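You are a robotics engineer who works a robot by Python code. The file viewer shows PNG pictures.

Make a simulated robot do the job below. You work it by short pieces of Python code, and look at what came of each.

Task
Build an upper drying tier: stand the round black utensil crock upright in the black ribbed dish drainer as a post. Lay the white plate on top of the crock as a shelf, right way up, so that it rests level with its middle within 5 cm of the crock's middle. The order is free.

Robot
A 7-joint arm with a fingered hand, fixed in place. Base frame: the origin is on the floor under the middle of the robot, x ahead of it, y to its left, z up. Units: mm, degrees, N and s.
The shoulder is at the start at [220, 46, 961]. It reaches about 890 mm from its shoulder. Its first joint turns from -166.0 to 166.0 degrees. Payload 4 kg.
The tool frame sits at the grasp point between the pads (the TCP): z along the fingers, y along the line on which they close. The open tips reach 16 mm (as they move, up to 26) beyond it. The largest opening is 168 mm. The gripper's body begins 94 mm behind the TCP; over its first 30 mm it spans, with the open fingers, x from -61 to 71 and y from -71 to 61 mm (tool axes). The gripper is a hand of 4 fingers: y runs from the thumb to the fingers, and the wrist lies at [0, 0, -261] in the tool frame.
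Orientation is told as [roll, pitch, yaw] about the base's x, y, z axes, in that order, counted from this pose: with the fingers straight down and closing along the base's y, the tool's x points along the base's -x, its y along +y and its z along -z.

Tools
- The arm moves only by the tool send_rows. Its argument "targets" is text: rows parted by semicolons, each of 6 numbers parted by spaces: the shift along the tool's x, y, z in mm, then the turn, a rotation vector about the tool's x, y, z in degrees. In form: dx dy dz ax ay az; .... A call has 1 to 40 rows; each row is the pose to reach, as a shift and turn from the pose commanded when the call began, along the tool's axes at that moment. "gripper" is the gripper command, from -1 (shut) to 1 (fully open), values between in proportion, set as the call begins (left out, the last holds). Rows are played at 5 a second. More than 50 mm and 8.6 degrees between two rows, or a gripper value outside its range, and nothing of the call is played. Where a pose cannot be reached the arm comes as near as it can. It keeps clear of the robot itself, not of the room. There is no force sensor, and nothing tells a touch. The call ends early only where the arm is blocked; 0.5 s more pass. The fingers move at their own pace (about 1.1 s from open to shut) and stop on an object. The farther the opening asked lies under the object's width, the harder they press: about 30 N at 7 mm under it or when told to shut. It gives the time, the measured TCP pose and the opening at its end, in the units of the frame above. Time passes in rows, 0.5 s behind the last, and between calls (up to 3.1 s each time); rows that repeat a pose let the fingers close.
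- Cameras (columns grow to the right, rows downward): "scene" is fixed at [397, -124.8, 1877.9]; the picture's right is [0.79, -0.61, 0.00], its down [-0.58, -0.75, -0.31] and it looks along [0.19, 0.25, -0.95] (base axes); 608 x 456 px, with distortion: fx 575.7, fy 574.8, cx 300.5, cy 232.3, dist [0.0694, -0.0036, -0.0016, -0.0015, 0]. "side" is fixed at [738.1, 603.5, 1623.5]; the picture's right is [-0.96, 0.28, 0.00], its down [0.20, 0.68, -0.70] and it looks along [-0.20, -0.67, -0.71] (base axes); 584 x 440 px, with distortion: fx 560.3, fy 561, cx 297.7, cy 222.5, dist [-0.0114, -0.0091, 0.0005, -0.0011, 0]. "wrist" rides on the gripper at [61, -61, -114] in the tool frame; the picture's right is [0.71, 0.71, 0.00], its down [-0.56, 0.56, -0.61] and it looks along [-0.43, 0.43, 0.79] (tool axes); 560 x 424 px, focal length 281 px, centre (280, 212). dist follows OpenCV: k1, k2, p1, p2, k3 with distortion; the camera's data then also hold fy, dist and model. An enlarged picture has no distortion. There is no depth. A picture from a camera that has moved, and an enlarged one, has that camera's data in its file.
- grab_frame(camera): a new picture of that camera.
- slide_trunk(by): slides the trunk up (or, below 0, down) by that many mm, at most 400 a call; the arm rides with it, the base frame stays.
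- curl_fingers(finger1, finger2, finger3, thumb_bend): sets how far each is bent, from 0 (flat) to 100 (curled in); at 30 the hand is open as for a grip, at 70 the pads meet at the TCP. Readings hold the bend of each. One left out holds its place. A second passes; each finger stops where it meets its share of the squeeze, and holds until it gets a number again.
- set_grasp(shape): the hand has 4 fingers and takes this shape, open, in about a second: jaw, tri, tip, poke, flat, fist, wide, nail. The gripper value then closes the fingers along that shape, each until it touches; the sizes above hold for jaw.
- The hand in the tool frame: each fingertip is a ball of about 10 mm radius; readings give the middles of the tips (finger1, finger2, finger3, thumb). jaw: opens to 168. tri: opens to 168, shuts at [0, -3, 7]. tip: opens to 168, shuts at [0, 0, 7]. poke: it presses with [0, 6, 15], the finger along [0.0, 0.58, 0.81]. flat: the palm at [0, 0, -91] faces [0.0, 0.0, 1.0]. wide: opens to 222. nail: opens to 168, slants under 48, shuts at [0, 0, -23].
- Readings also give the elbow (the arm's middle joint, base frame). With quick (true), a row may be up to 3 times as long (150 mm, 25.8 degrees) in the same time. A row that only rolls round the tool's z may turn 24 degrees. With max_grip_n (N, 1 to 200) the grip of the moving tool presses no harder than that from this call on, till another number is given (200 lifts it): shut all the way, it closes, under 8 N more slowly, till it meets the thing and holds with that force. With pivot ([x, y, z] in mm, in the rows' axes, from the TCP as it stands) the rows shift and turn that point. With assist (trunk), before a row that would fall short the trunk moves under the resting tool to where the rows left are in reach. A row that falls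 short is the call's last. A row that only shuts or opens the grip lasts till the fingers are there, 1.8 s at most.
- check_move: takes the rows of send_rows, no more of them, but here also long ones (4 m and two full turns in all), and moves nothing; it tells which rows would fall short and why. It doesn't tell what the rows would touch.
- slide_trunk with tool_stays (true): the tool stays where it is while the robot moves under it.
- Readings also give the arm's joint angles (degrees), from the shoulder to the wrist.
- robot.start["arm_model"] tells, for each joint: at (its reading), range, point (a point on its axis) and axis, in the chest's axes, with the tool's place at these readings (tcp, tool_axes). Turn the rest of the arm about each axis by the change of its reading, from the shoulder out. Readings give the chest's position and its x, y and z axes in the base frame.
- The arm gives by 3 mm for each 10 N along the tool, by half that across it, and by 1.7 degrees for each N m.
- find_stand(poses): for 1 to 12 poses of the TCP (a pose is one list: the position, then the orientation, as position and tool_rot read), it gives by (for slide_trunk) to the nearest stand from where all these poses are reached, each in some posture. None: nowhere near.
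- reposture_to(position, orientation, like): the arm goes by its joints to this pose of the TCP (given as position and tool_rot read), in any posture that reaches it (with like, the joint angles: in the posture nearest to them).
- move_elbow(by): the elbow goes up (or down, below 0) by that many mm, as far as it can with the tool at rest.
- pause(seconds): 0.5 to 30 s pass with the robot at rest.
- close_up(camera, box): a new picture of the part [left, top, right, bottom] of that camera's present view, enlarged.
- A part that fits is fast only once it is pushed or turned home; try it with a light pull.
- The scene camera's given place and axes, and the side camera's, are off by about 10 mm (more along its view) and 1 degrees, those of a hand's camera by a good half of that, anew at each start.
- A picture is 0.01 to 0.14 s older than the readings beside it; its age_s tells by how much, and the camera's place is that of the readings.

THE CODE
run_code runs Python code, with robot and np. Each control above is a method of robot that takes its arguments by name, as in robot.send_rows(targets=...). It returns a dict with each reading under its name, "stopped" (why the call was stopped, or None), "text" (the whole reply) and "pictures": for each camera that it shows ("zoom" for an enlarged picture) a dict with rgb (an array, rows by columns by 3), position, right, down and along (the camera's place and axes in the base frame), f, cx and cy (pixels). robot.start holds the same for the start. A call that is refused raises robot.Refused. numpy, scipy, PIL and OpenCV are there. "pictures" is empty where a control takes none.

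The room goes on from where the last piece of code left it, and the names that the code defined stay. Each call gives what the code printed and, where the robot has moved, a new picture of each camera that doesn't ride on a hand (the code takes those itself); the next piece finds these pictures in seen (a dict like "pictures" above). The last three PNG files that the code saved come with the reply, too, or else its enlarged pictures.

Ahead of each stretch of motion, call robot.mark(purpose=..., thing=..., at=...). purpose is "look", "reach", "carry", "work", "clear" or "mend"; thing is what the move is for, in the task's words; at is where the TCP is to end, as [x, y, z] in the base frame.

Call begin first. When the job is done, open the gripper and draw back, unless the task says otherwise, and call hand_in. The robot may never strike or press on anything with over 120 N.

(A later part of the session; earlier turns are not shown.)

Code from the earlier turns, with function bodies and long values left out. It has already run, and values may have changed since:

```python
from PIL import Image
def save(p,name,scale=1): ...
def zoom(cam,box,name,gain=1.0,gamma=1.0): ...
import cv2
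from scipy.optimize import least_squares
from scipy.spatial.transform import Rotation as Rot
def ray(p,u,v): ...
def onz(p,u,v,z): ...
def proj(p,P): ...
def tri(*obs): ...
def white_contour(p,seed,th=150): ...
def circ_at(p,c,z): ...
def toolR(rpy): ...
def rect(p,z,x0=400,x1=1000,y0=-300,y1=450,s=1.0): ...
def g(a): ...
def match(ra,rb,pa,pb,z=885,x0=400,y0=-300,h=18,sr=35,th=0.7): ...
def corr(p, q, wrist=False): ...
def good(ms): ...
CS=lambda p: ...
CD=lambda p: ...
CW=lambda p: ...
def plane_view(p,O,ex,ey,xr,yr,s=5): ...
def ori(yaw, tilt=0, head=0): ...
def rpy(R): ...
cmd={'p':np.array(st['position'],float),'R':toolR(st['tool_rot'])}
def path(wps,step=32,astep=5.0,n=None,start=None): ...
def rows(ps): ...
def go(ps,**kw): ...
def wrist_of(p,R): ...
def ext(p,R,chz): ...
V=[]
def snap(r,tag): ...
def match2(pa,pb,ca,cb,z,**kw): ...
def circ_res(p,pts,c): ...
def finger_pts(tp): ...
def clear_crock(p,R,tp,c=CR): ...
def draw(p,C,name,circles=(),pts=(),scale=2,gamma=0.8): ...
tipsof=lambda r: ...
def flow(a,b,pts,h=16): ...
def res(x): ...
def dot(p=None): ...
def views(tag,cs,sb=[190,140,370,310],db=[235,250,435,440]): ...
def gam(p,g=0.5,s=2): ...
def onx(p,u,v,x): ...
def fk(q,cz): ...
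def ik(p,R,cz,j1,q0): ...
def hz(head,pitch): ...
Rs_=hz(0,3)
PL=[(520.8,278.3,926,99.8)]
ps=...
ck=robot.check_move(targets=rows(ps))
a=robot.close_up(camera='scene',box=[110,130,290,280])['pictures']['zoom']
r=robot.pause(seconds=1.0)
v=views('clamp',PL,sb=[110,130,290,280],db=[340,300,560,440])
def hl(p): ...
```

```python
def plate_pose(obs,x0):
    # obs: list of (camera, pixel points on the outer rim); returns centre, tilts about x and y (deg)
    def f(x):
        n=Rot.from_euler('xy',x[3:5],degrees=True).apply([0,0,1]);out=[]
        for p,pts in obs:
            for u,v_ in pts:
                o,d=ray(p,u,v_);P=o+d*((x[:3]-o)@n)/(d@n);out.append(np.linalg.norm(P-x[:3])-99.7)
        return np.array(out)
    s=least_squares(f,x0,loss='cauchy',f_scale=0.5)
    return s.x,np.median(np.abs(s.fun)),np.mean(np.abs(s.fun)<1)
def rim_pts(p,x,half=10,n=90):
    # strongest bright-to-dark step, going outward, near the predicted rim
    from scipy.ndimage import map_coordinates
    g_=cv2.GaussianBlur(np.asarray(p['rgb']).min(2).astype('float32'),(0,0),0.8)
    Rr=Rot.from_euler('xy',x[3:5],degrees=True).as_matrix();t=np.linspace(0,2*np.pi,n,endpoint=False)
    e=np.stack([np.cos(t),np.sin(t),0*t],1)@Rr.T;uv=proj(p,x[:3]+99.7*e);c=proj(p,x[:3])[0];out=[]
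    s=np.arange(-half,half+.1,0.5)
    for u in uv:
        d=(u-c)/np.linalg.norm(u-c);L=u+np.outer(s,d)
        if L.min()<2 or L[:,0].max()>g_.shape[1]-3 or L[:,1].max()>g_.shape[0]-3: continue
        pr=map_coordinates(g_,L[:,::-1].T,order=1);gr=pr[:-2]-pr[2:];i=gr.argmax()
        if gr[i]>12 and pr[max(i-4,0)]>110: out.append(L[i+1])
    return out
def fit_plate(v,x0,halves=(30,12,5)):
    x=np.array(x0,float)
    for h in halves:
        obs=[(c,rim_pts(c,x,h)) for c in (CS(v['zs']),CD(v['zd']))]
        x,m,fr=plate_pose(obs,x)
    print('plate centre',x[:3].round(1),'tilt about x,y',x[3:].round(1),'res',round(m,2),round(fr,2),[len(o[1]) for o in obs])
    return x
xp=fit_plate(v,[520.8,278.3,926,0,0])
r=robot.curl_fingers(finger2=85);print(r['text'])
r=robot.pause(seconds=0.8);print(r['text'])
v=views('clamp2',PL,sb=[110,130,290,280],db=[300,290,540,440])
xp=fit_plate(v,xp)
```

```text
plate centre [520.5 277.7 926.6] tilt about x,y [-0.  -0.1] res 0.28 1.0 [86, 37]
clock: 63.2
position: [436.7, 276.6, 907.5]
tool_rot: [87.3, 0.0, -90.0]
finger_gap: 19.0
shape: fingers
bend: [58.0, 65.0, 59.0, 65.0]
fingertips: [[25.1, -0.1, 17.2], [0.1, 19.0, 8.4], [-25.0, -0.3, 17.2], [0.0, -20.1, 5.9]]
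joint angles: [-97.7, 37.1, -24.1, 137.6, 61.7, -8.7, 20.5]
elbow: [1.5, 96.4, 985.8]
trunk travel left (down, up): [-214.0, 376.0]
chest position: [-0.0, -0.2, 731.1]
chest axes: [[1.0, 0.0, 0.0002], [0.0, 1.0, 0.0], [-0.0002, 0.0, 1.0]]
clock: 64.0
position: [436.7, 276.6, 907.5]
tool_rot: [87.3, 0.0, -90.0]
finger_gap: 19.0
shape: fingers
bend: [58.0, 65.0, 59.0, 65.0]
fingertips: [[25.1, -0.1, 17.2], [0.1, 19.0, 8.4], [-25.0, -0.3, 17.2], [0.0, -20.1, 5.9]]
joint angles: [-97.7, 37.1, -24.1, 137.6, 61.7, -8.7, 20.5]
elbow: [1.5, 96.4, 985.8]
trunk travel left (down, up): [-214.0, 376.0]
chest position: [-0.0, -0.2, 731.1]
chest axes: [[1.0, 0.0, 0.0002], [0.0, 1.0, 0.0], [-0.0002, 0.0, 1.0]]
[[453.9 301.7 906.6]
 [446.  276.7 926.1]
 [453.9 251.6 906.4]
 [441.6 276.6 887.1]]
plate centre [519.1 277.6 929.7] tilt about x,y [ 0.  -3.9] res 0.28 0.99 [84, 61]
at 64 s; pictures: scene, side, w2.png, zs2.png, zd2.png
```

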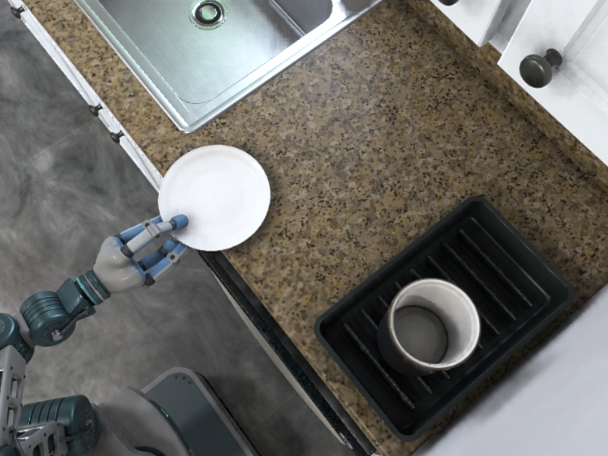

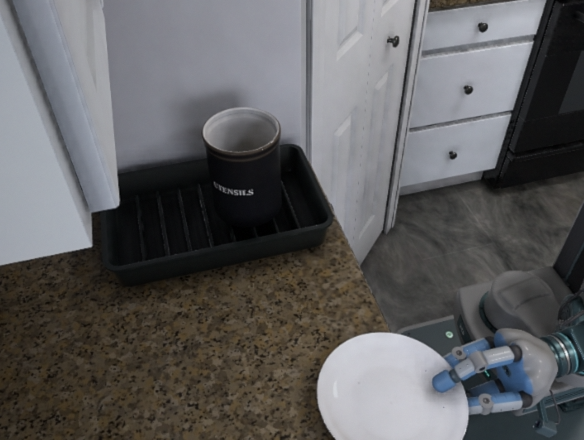

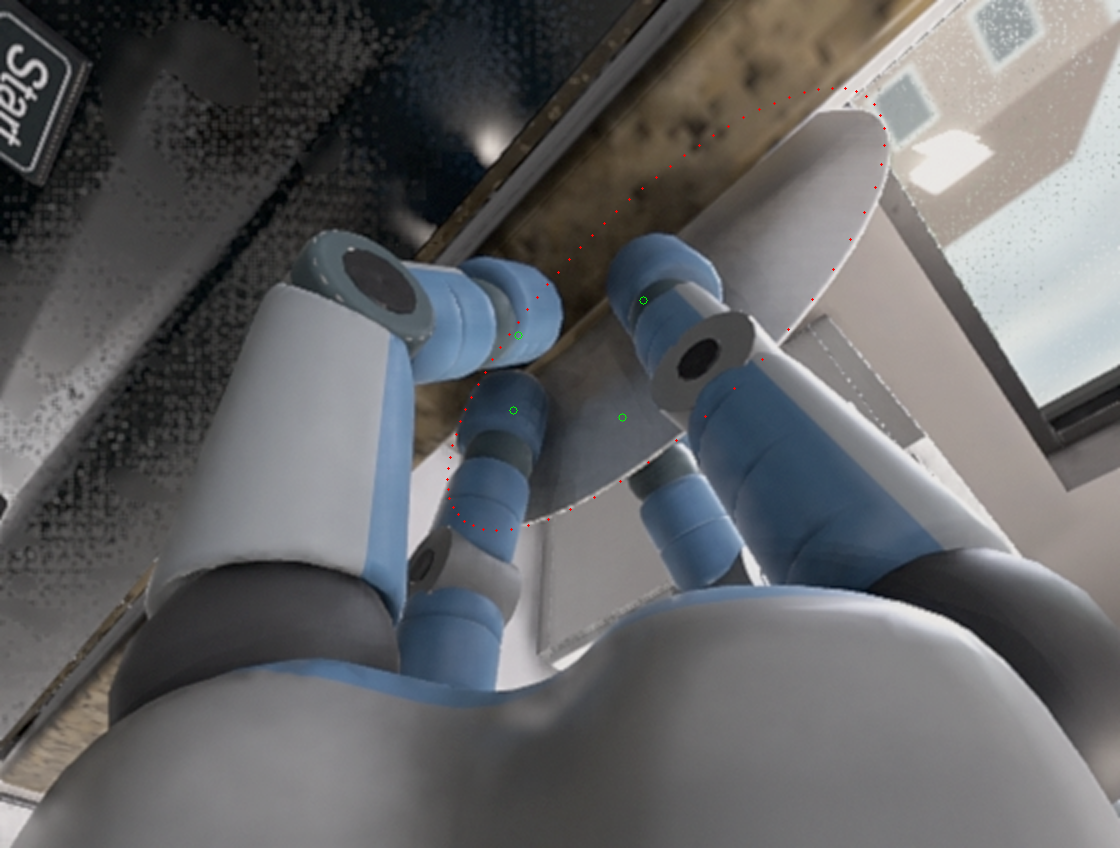

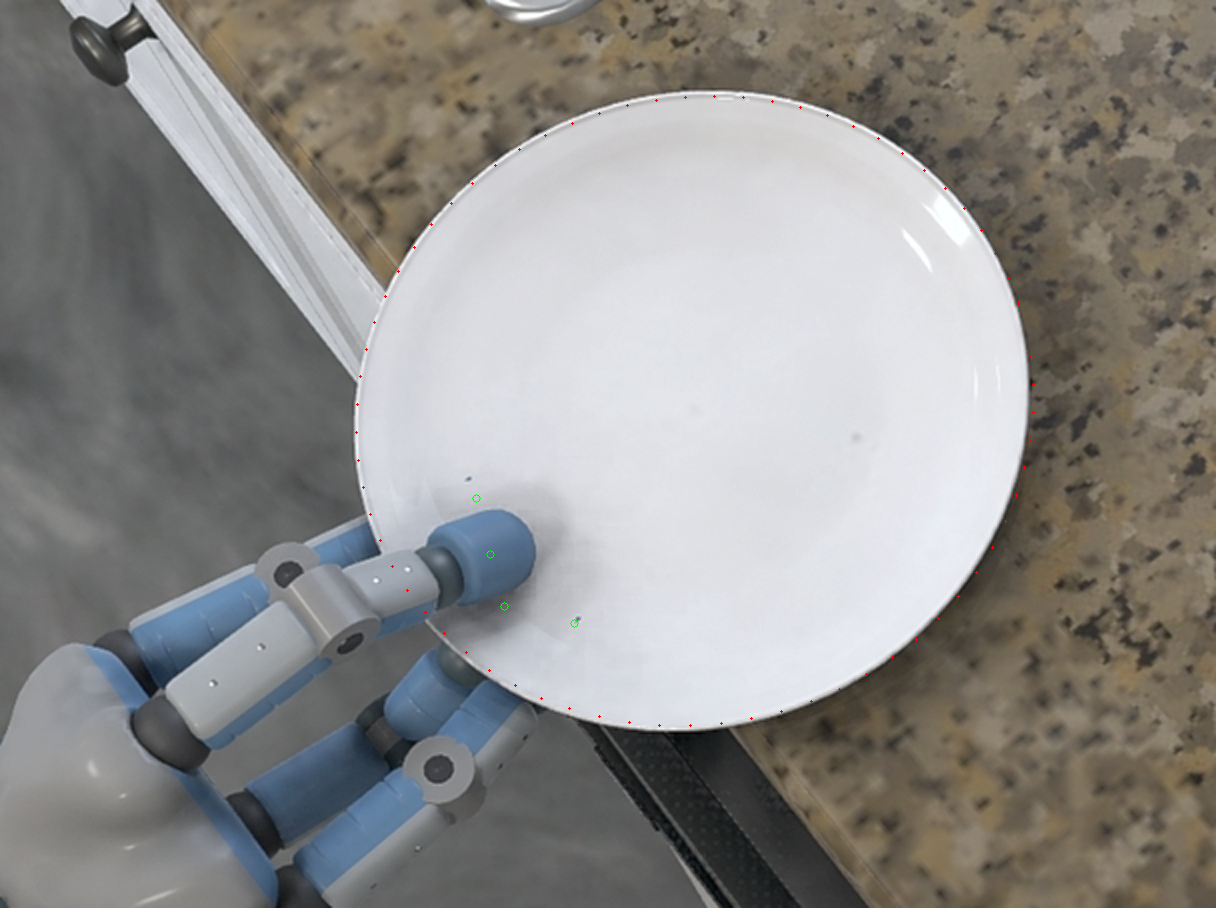

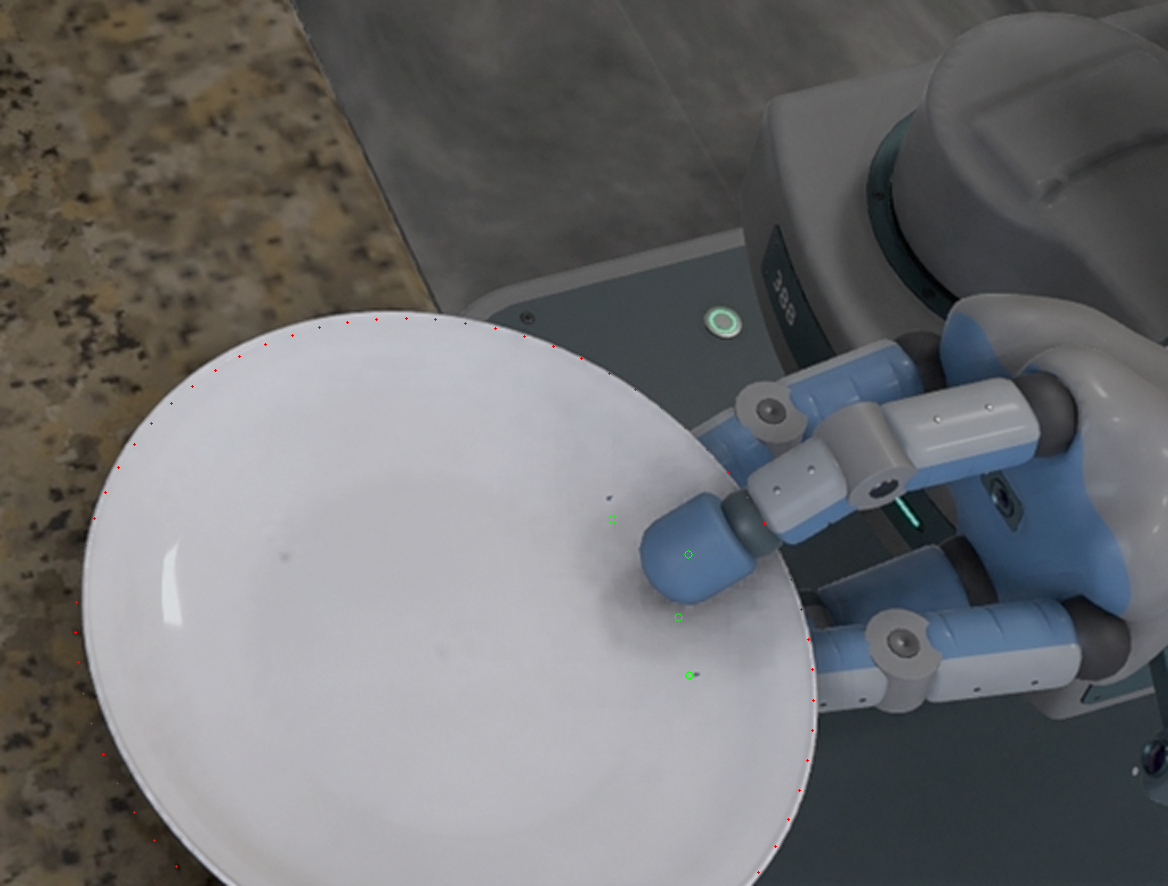

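```python
robot.mark(purpose='carry',thing='white plate',at=[555,-90,1095])
r=go([(np.array([x,278.8,z]),Rs_) for x,z in ((437.5,908),(438,912),(438.5,917),(439,921))])
v=views('sidelift',[(521,277.7,941,99.8)],sb=[110,125,290,275],db=[300,285,540,440])
xp=fit_plate(v,[521,277.7,940,0,0])
```

```text
clock: 65.3
position: [438.7, 278.6, 919.4]
tool_rot: [86.7, -0.1, -90.0]
finger_gap: 19.1
shape: fingers
bend: [58.0, 64.0, 59.0, 65.0]
fingertips: [[25.1, -0.1, 17.2], [-0.5, 19.9, 9.0], [-25.0, -0.3, 17.2], [0.0, -20.1, 5.9]]
joint angles: [-97.1, 36.6, -25.0, 134.6, 60.9, -6.3, 17.0]
elbow: [2.9, 93.8, 986.0]
joints allow a turn about the tool's z of: [150.0, -190.0]
trunk travel left (down, up): [-214.0, 376.0]
chest position: [0.2, -0.0, 731.1]
chest axes: [[1.0, 0.0, -0.0001], [0.0, 1.0, -0.0002], [0.0001, 0.0002, 1.0]]
commanded [439.  278.8 921. ] [87.0, 0.0, -90.0]
[[455.9 303.7 918.3]
 [448.8 278.1 938.7]
 [455.9 253.6 918.2]
 [443.4 278.6 899. ]]
plate centre [523.3 278.4 931.2] tilt about x,y [-0.3  5.1] res 0.29 0.99 [83, 62]
at 65 s; pictures: scene, side, w2.png, zs2.png, zd2.png
```

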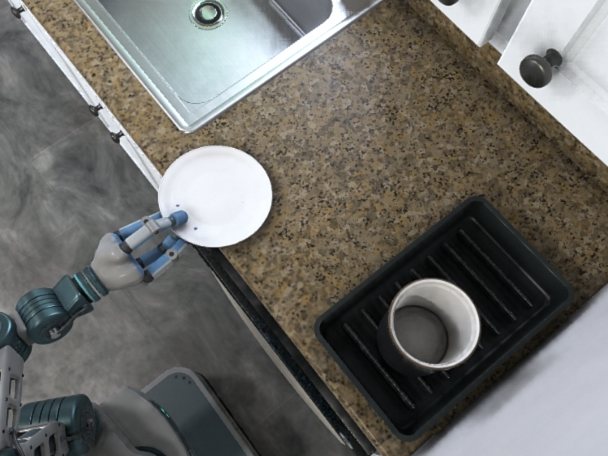

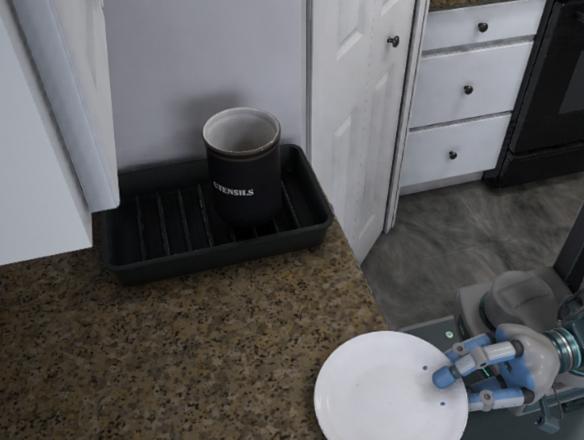

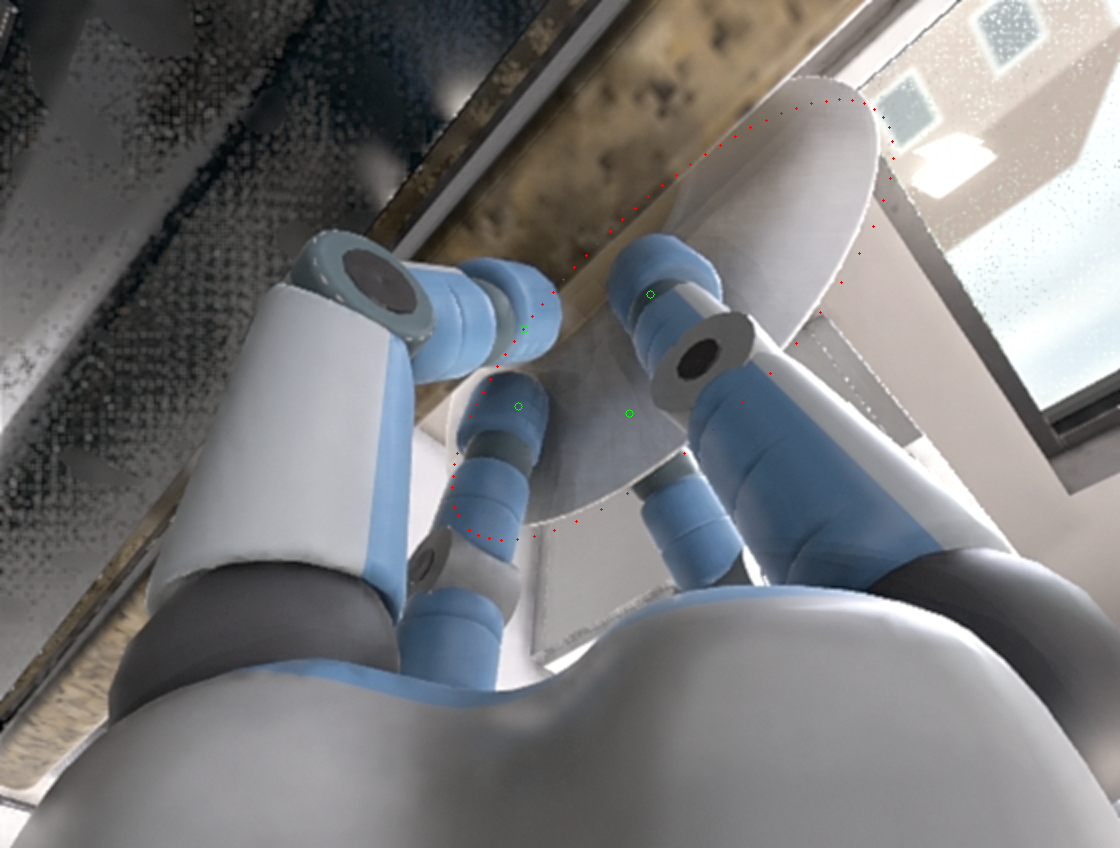

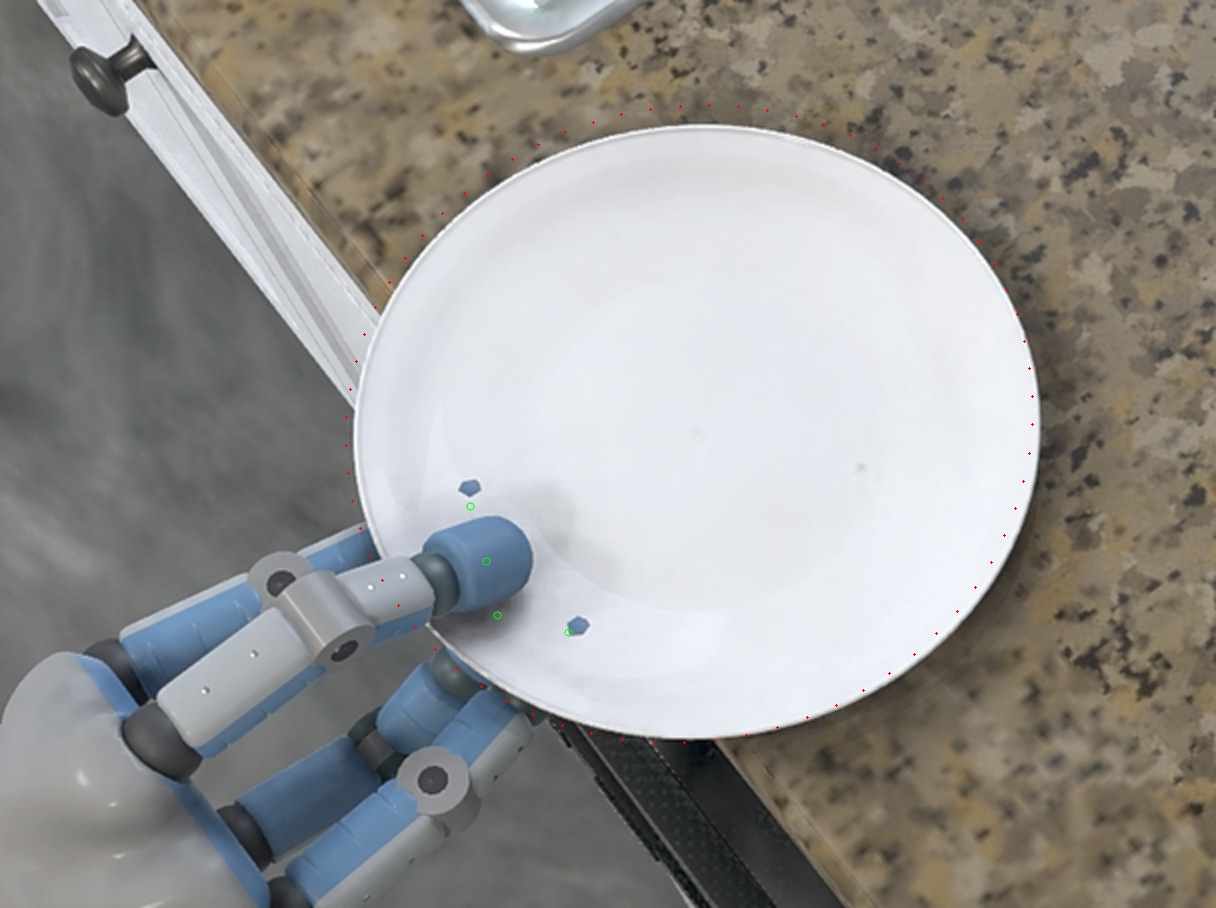

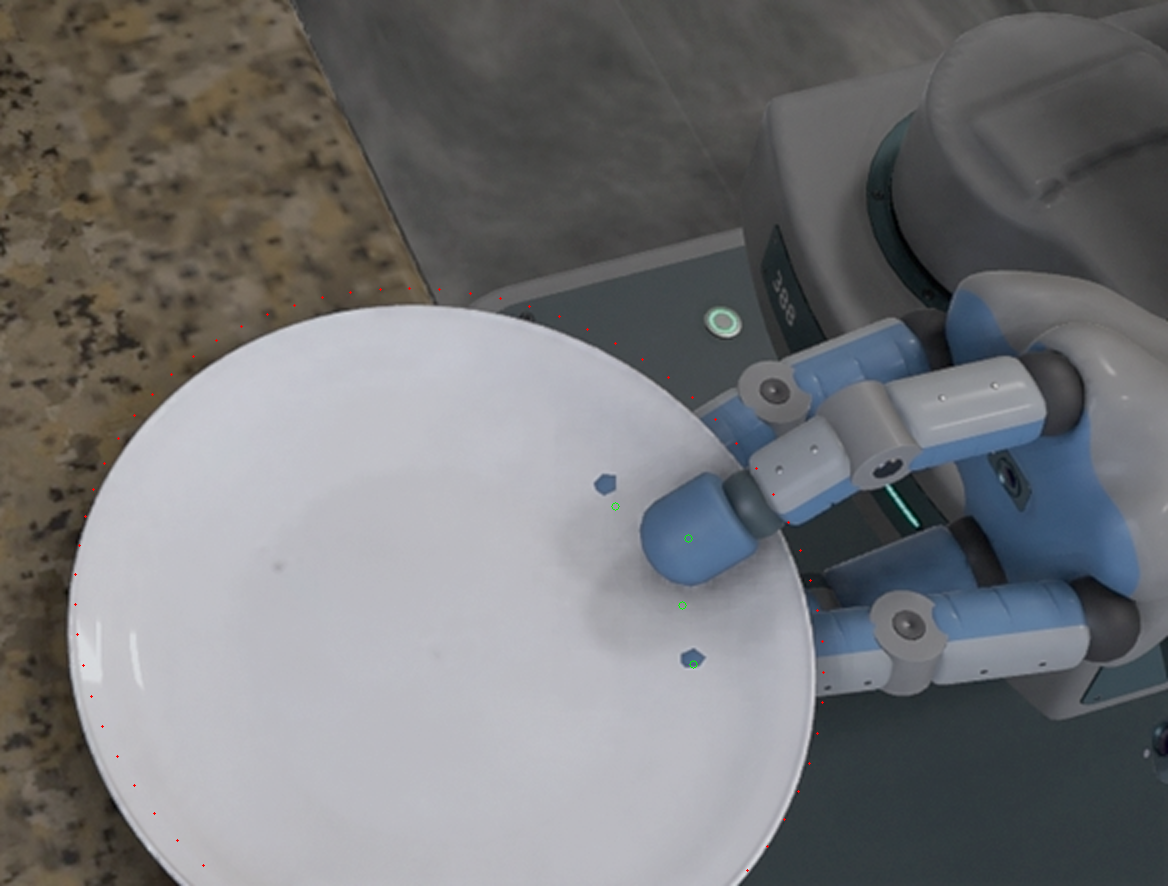

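```python
SUP=np.array([0,0,17.2])
def at_sup(s,R): return (np.array(s,float)-R@SUP,R)
s0_=cmd['p']+cmd['R']@SUP;print(s0_)
ps=[at_sup(s0_+[0.3*i,0,dzz],hz(0,pt)) for i,(dzz,pt) in enumerate([(2,1.5),(5,-1.5),(9,-4.5),(14,-7),(18,-9),(21,-10)])]
ck=robot.check_move(targets=rows(ps));print(ck['text'])
if 'every row' in ck['text']:
    r=go(ps)
    v=views('sidelift2',[(524,278,958,99.8)],sb=[105,115,290,270],db=[300,275,540,440])
    xp=fit_plate(v,[524,278,952,0,2])
    def in_hand(xp,r):
        R=toolR(r['tool_rot']);n=Rot.from_euler('xy',xp[3:5],degrees=True).apply([0,0,1])
        c=R.T@(xp[:3]-r['position']);nn=R.T@n
        print('in hand: centre',c.round(1),'droop',round(np.degrees(np.arctan2(nn[2],nn[1])),1),'roll',round(np.degrees(np.arcsin(nn[0])),1));return c,nn
    in_hand(xp,r)
```

```text
[456.176428   278.8        920.09982155]
every row is in reach
fingertips at the last pose, as now bent (base frame): [[457.0, 303.0, 940.0], [446.0, 278.0, 959.0], [457.0, 253.0, 940.0], [450.0, 278.0, 919.0]]
clock: 67.0
position: [441.1, 277.2, 936.8]
tool_rot: [99.9, -0.1, -90.0]
finger_gap: 19.1
shape: fingers
bend: [58.0, 64.0, 59.0, 65.0]
fingertips: [[25.1, -0.1, 17.2], [-0.5, 19.9, 9.0], [-25.0, -0.3, 17.2], [0.0, -20.1, 5.9]]
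joint angles: [-100.5, 43.0, -17.3, 139.9, 66.8, -25.5, 30.1]
elbow: [6.9, 127.2, 989.7]
joints allow a turn about the tool's z of: [0.0, -200.0]
trunk travel left (down, up): [-214.0, 376.0]
chest position: [-0.1, 0.8, 731.1]
chest axes: [[1.0, 0.0, 0.0001], [0.0, 1.0, -0.0003], [-0.0001, 0.0003, 1.0]]
commanded [440.7 278.8 938.1] [100.0, -0.0, -90.0]
[[458.1 302.3 939.6]
 [446.5 276.7 958. ]
 [458.1 252.2 939.5]
 [450.4 277.2 918. ]]
plate centre [519.5 277.9 966.3] tilt about x,y [-0.1 -7.3] res 0.28 1.0 [84, 68]
in hand: centre [ 0.6 15.6 82.3] droop 2.6 roll -0.0
at 67 s; pictures: scene, side, w2.png, zs2.png, zd2.png
```

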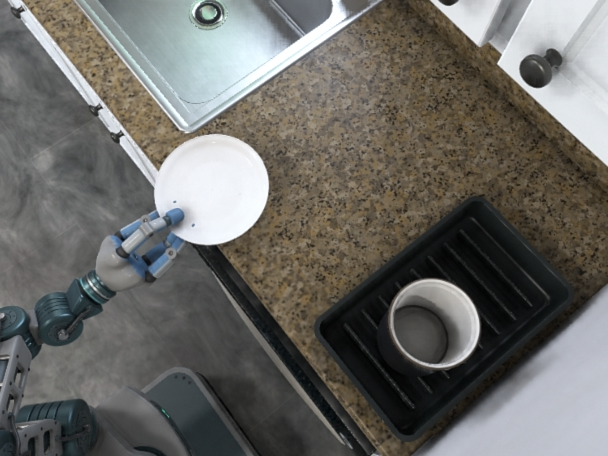

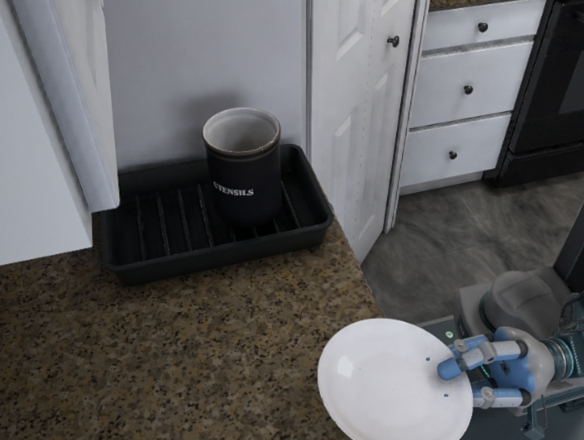

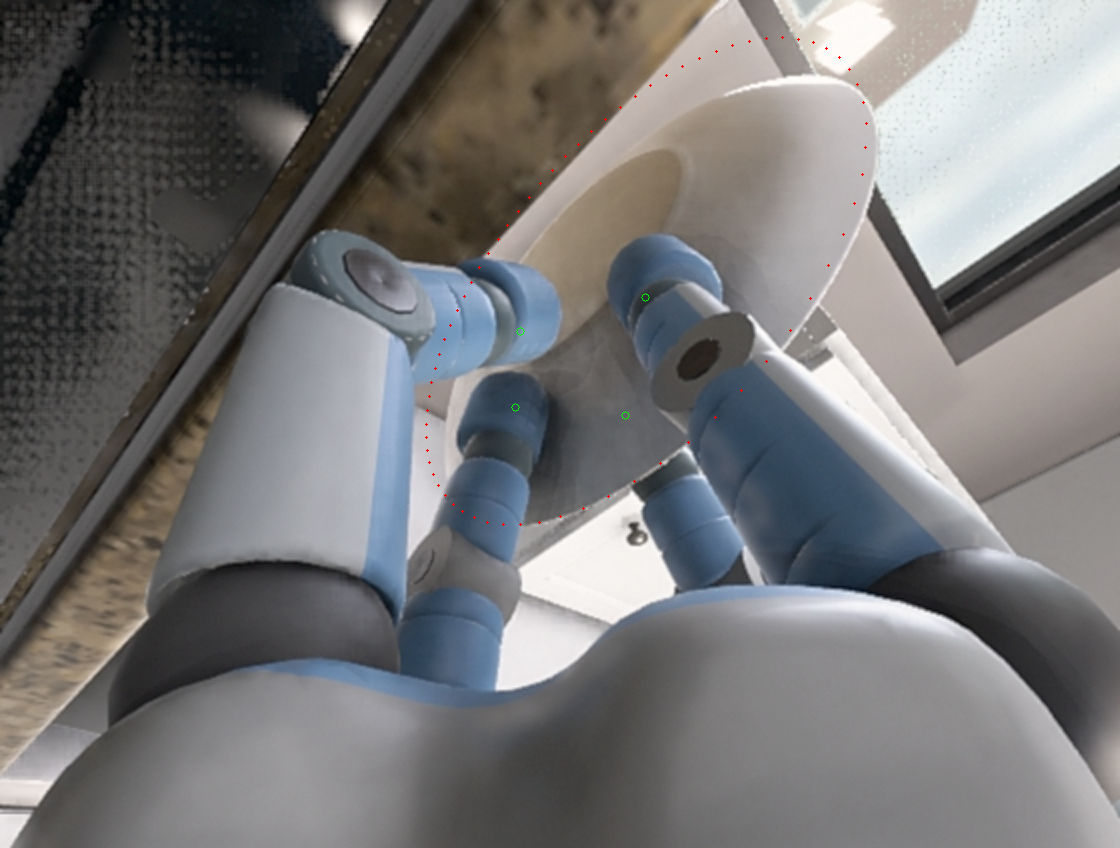

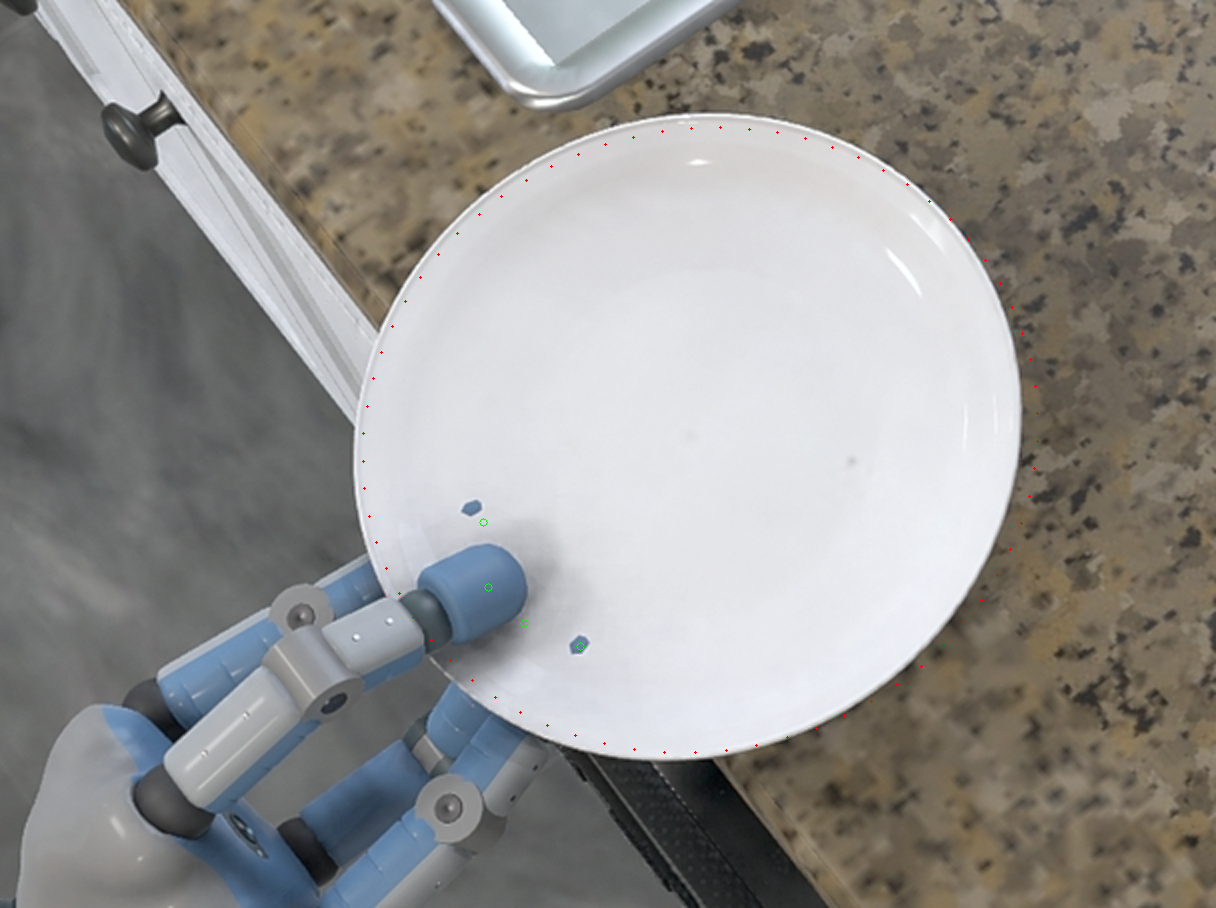

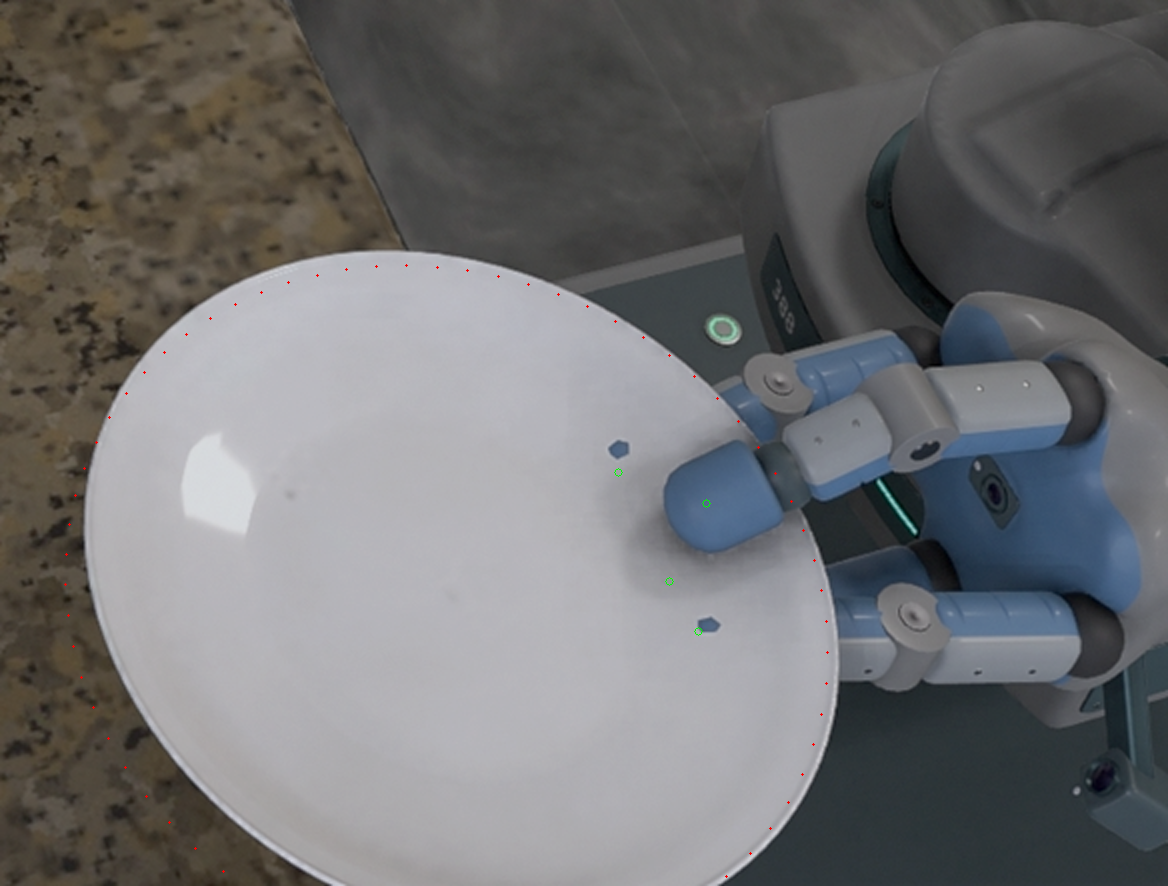

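```python
n=Rot.from_euler('xy',xp[3:5],degrees=True).apply([0,0,1]);cw=CW(v['w'])
def onpl(p,u,v_,c,n):
    o,d=ray(p,u,v_);return o+d*((c-o)@n)/(d@n)
for dzz in (18,19.4,21):
    c=xp[:3]-dzz*n
    print(dzz,[round(float(np.linalg.norm(onpl(cw,u/2-.25,v_/2-.25,c,n)-c)),1) for u,v_ in [(672,149),(683,172),(676,210),(620,168),(560,215),(522,258),(575,330),(600,305)]])
print('rim',[round(float(np.linalg.norm(onpl(cw,u/2-.25,v_/2-.25,xp[:3],n)-xp[:3])),1) for u,v_ in [(810,76),(876,140),(850,240),(800,330),(620,490),(540,522),(720,95)]])
zc1=robot.close_up(camera='scene',box=[370,265,500,390])['pictures']['zoom'];zc2=robot.close_up(camera='side',box=[185,90,300,190])['pictures']['zoom']
zw5=robot.close_up(camera='wrist',box=[210,25,450,275])['pictures']['zoom']
cs=[(627,-131.5,1099,60),(627,-131.5,1099,55)]
draw(zc1,CS,'a.png',cs);draw(zc2,CD,'b.png',cs);save(zw5,'c.png',2)
```

```text
18 [50.5, 51.5, 54.0, 45.7, 47.8, 50.4, 49.7, 49.3]
19.4 [50.3, 52.9, 56.4, 42.8, 42.8, 45.3, 52.7, 52.4]
21 [50.4, 54.7, 59.2, 39.8, 37.1, 39.6, 56.1, 56.0]
rim [96.6, 99.4, 100.2, 101.7, 99.6, 98.1, 100.3]
at 67 s; pictures: a.png, b.png, c.png
```

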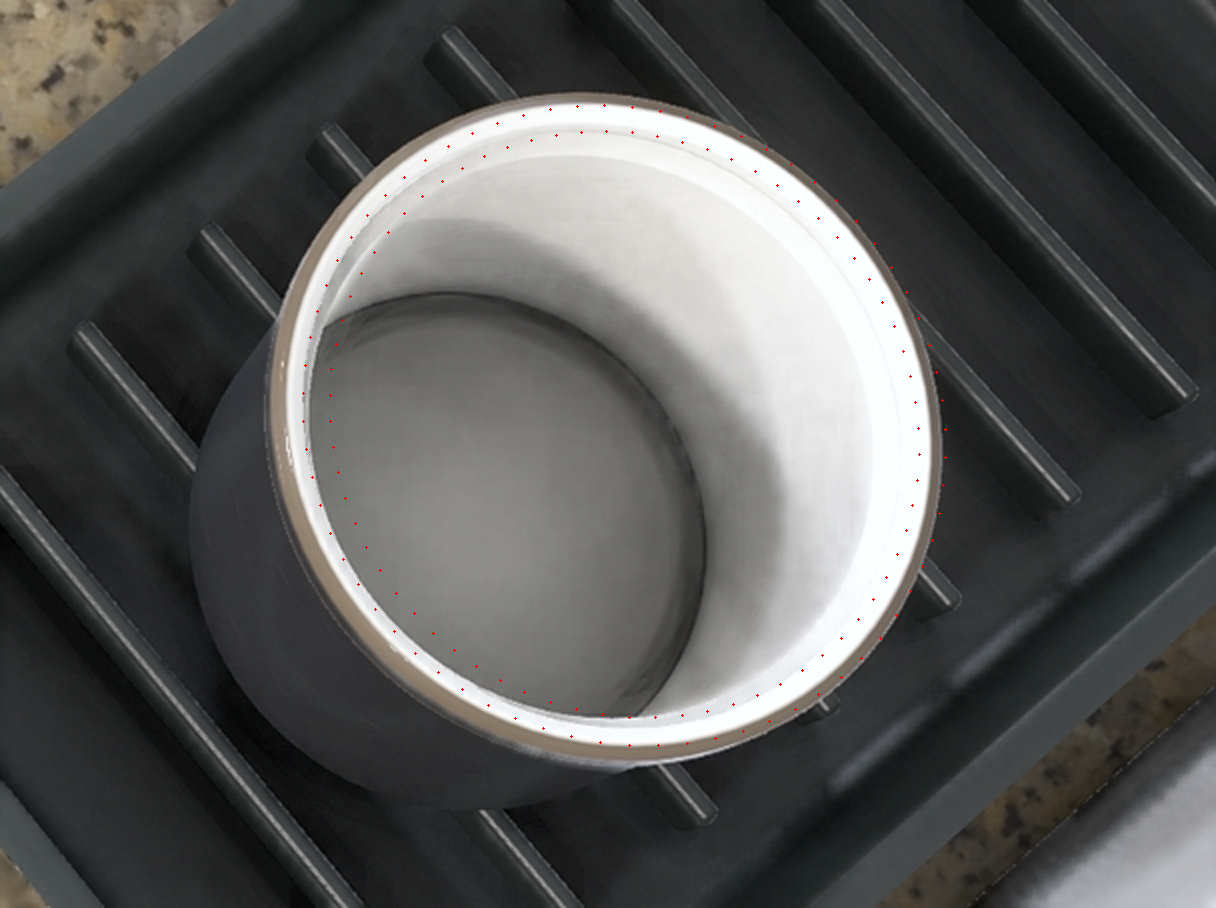

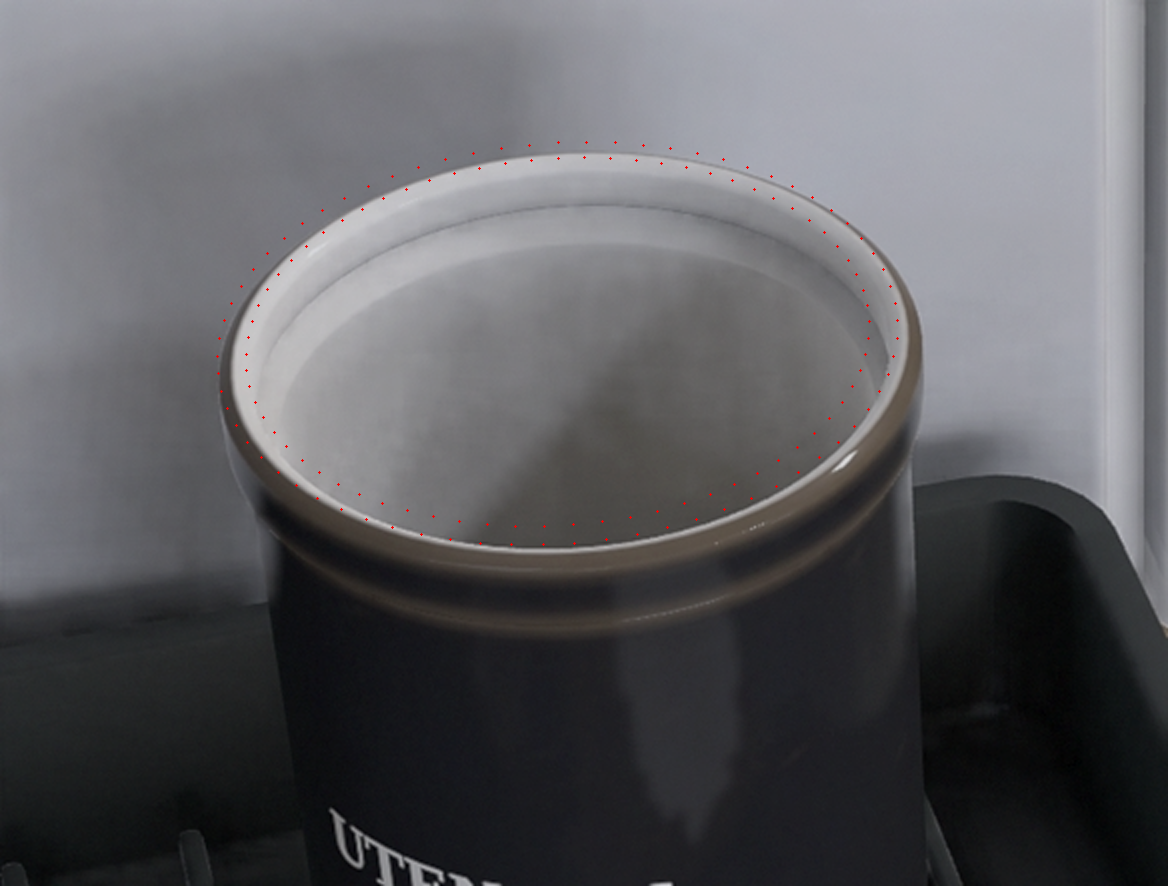

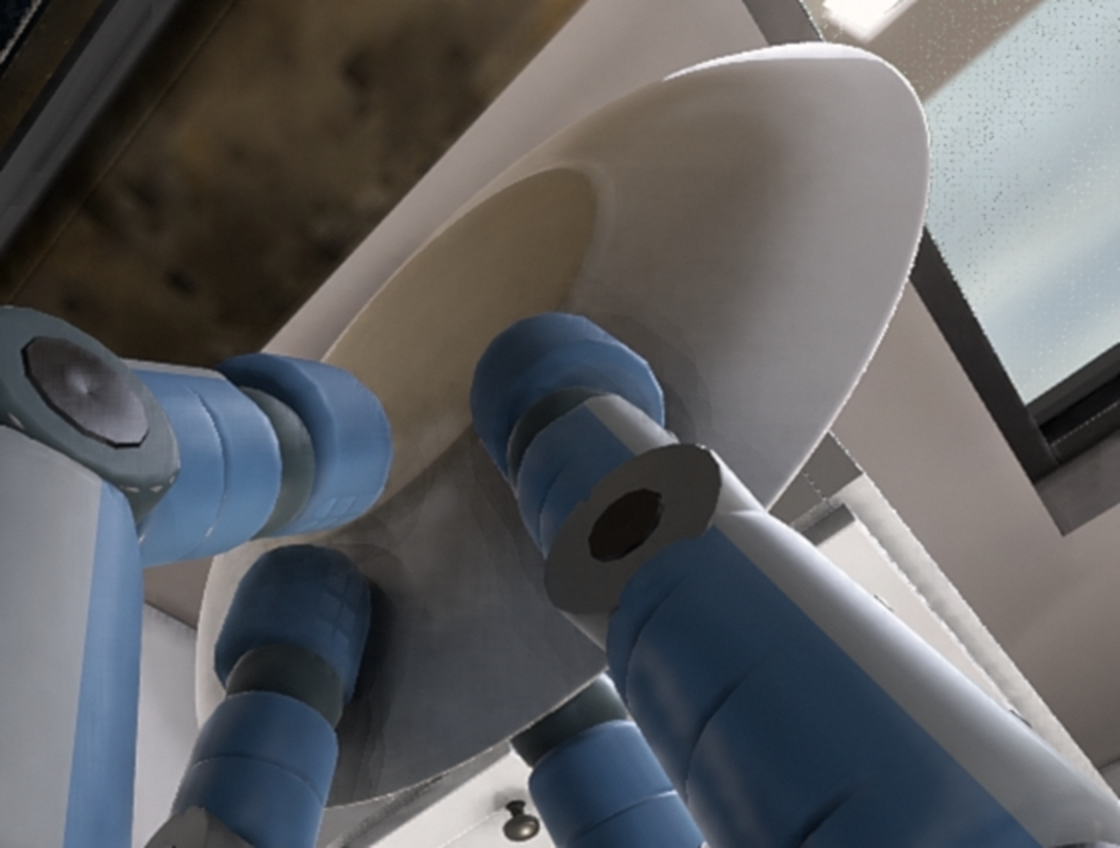

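```python
kA=np.array([(286,410),(300,300),(360,205),(470,125),(590,102),(720,128),(840,210),(915,330),(931,450),(900,595),(800,700),(640,745),(480,705),(360,600),(302,500)],float)/2-.25
kB=np.array([(232,375),(260,290),(370,205),(480,166),(590,155),(740,170),(860,240),(907,330),(860,440),(720,522),(560,551),(400,530),(280,465)],float)/2-.25
s=least_squares(lambda c:np.r_[circ_res(CS(zc1),kA,c),circ_res(CD(zc2),kB,c)],[626,-131,1097,59]);CRK=s.x;print('crock rim',CRK.round(1),s.fun.std().round(2))
CH=np.array([0.6,15.6,82.3])
def at_plate(c,R): return (np.array(c,float)-R@CH,R)
HEAD=-30;hd=np.array([np.cos(np.radians(HEAD)),np.sin(np.radians(HEAD)),0])
TGT=np.r_[CRK[:2],CRK[2]+16.2]-5*hd;print('target',TGT.round(1))
wp=[at_plate([526,262,1035],hz(-2,-7)),at_plate([555,150,1130],hz(-12,-5)),at_plate([600,-30,1150],hz(-25,-3)),at_plate(TGT+[0,0,17],hz(HEAD,-1.5))]
cp_=path(wp,step=30)
cen=np.array([p+R@CH for p,R in cp_]);print(len(cp_));print(np.c_[cen,np.hypot(cen[:,0]-CRK[0],cen[:,1]-CRK[1])].round(0)[::2])
pf,Rf=at_plate(TGT,hz(HEAD,-0.8))
ck=robot.check_move(targets=rows(cp_+[(pf,Rf),(pf-[0,0,6],Rf),(pf-[0,0,6]-80*hd,Rf)]));print(ck['text'])
if 'every row' in ck['text']:
    robot.mark(purpose='carry',thing='white plate',at=pf.round(0).tolist())
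    r=go(cp_)
    v=views('hover',[tuple(TGT+[0,0,17])+(99.7,),tuple(CRK)],sb=[330,235,530,415],db=[155,45,355,205])
    xp=fit_plate(v,np.r_[TGT+[0,0,17],0,1]);in_hand(xp,r)
```

```text
crock rim [ 625.4 -129.5 1098.    59.9] 0.82
target [ 621.1 -127.  1114.2]
22
[[ 520.  278.  978.  421.]
 [ 522.  272. 1007.  415.]
 [ 527.  259. 1042.  400.]
 [ 536.  227. 1082.  368.]
 [ 548.  178. 1119.  318.]
 [ 561.  126. 1135.  263.]
 [ 576.   67. 1144.  202.]
 [ 591.    7. 1149.  141.]
 [ 603.  -44. 1149.   89.]
 [ 612.  -86. 1143.   46.]
 [ 619. -116. 1134.   15.]]
every row is in reach
fingertips at the last pose, as now bent (base frame): [[507.0, -34.0, 1091.0], [488.0, -52.0, 1111.0], [482.0, -78.0, 1091.0], [486.0, -51.0, 1071.0]]
clock: 72.6
position: [550.9, -88.0, 1113.0]
tool_rot: [91.8, 0.0, -120.0]
finger_gap: 19.1
shape: fingers
bend: [58.0, 64.0, 59.0, 65.0]
fingertips: [[25.1, -0.1, 17.2], [-0.5, 19.9, 9.0], [-25.0, -0.3, 17.2], [0.0, -20.1, 5.9]]
joint angles: [-32.5, 40.6, -34.3, 102.5, 23.1, 18.5, -8.4]
elbow: [83.1, 107.7, 968.6]
joints allow a turn about the tool's z of: [190.0, -170.0]
trunk travel left (down, up): [-214.0, 376.0]
chest position: [0.2, 0.6, 731.1]
chest axes: [[1.0, 0.0, -0.0002], [0.0, 1.0, 0.0], [0.0002, 0.0, 1.0]]
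commanded [ 549.9  -86.6 1113.4] [91.5, -0.0, -120.0]
[[ 578.3  -74.9 1113.4]
 [ 557.9  -92.6 1133.2]
 [ 553.3 -118.3 1113.2]
 [ 556.6  -91.3 1093.1]]
plate centre [ 621.7 -128.6 1131.4] tilt about x,y [0.6 0.5] res 0.39 0.93 [86, 76]
in hand: centre [ 0.3 15.8 82.1] droop 2.5 roll -0.3
at 73 s; pictures: scene, side, w2.png, zs2.png, zd2.png
```

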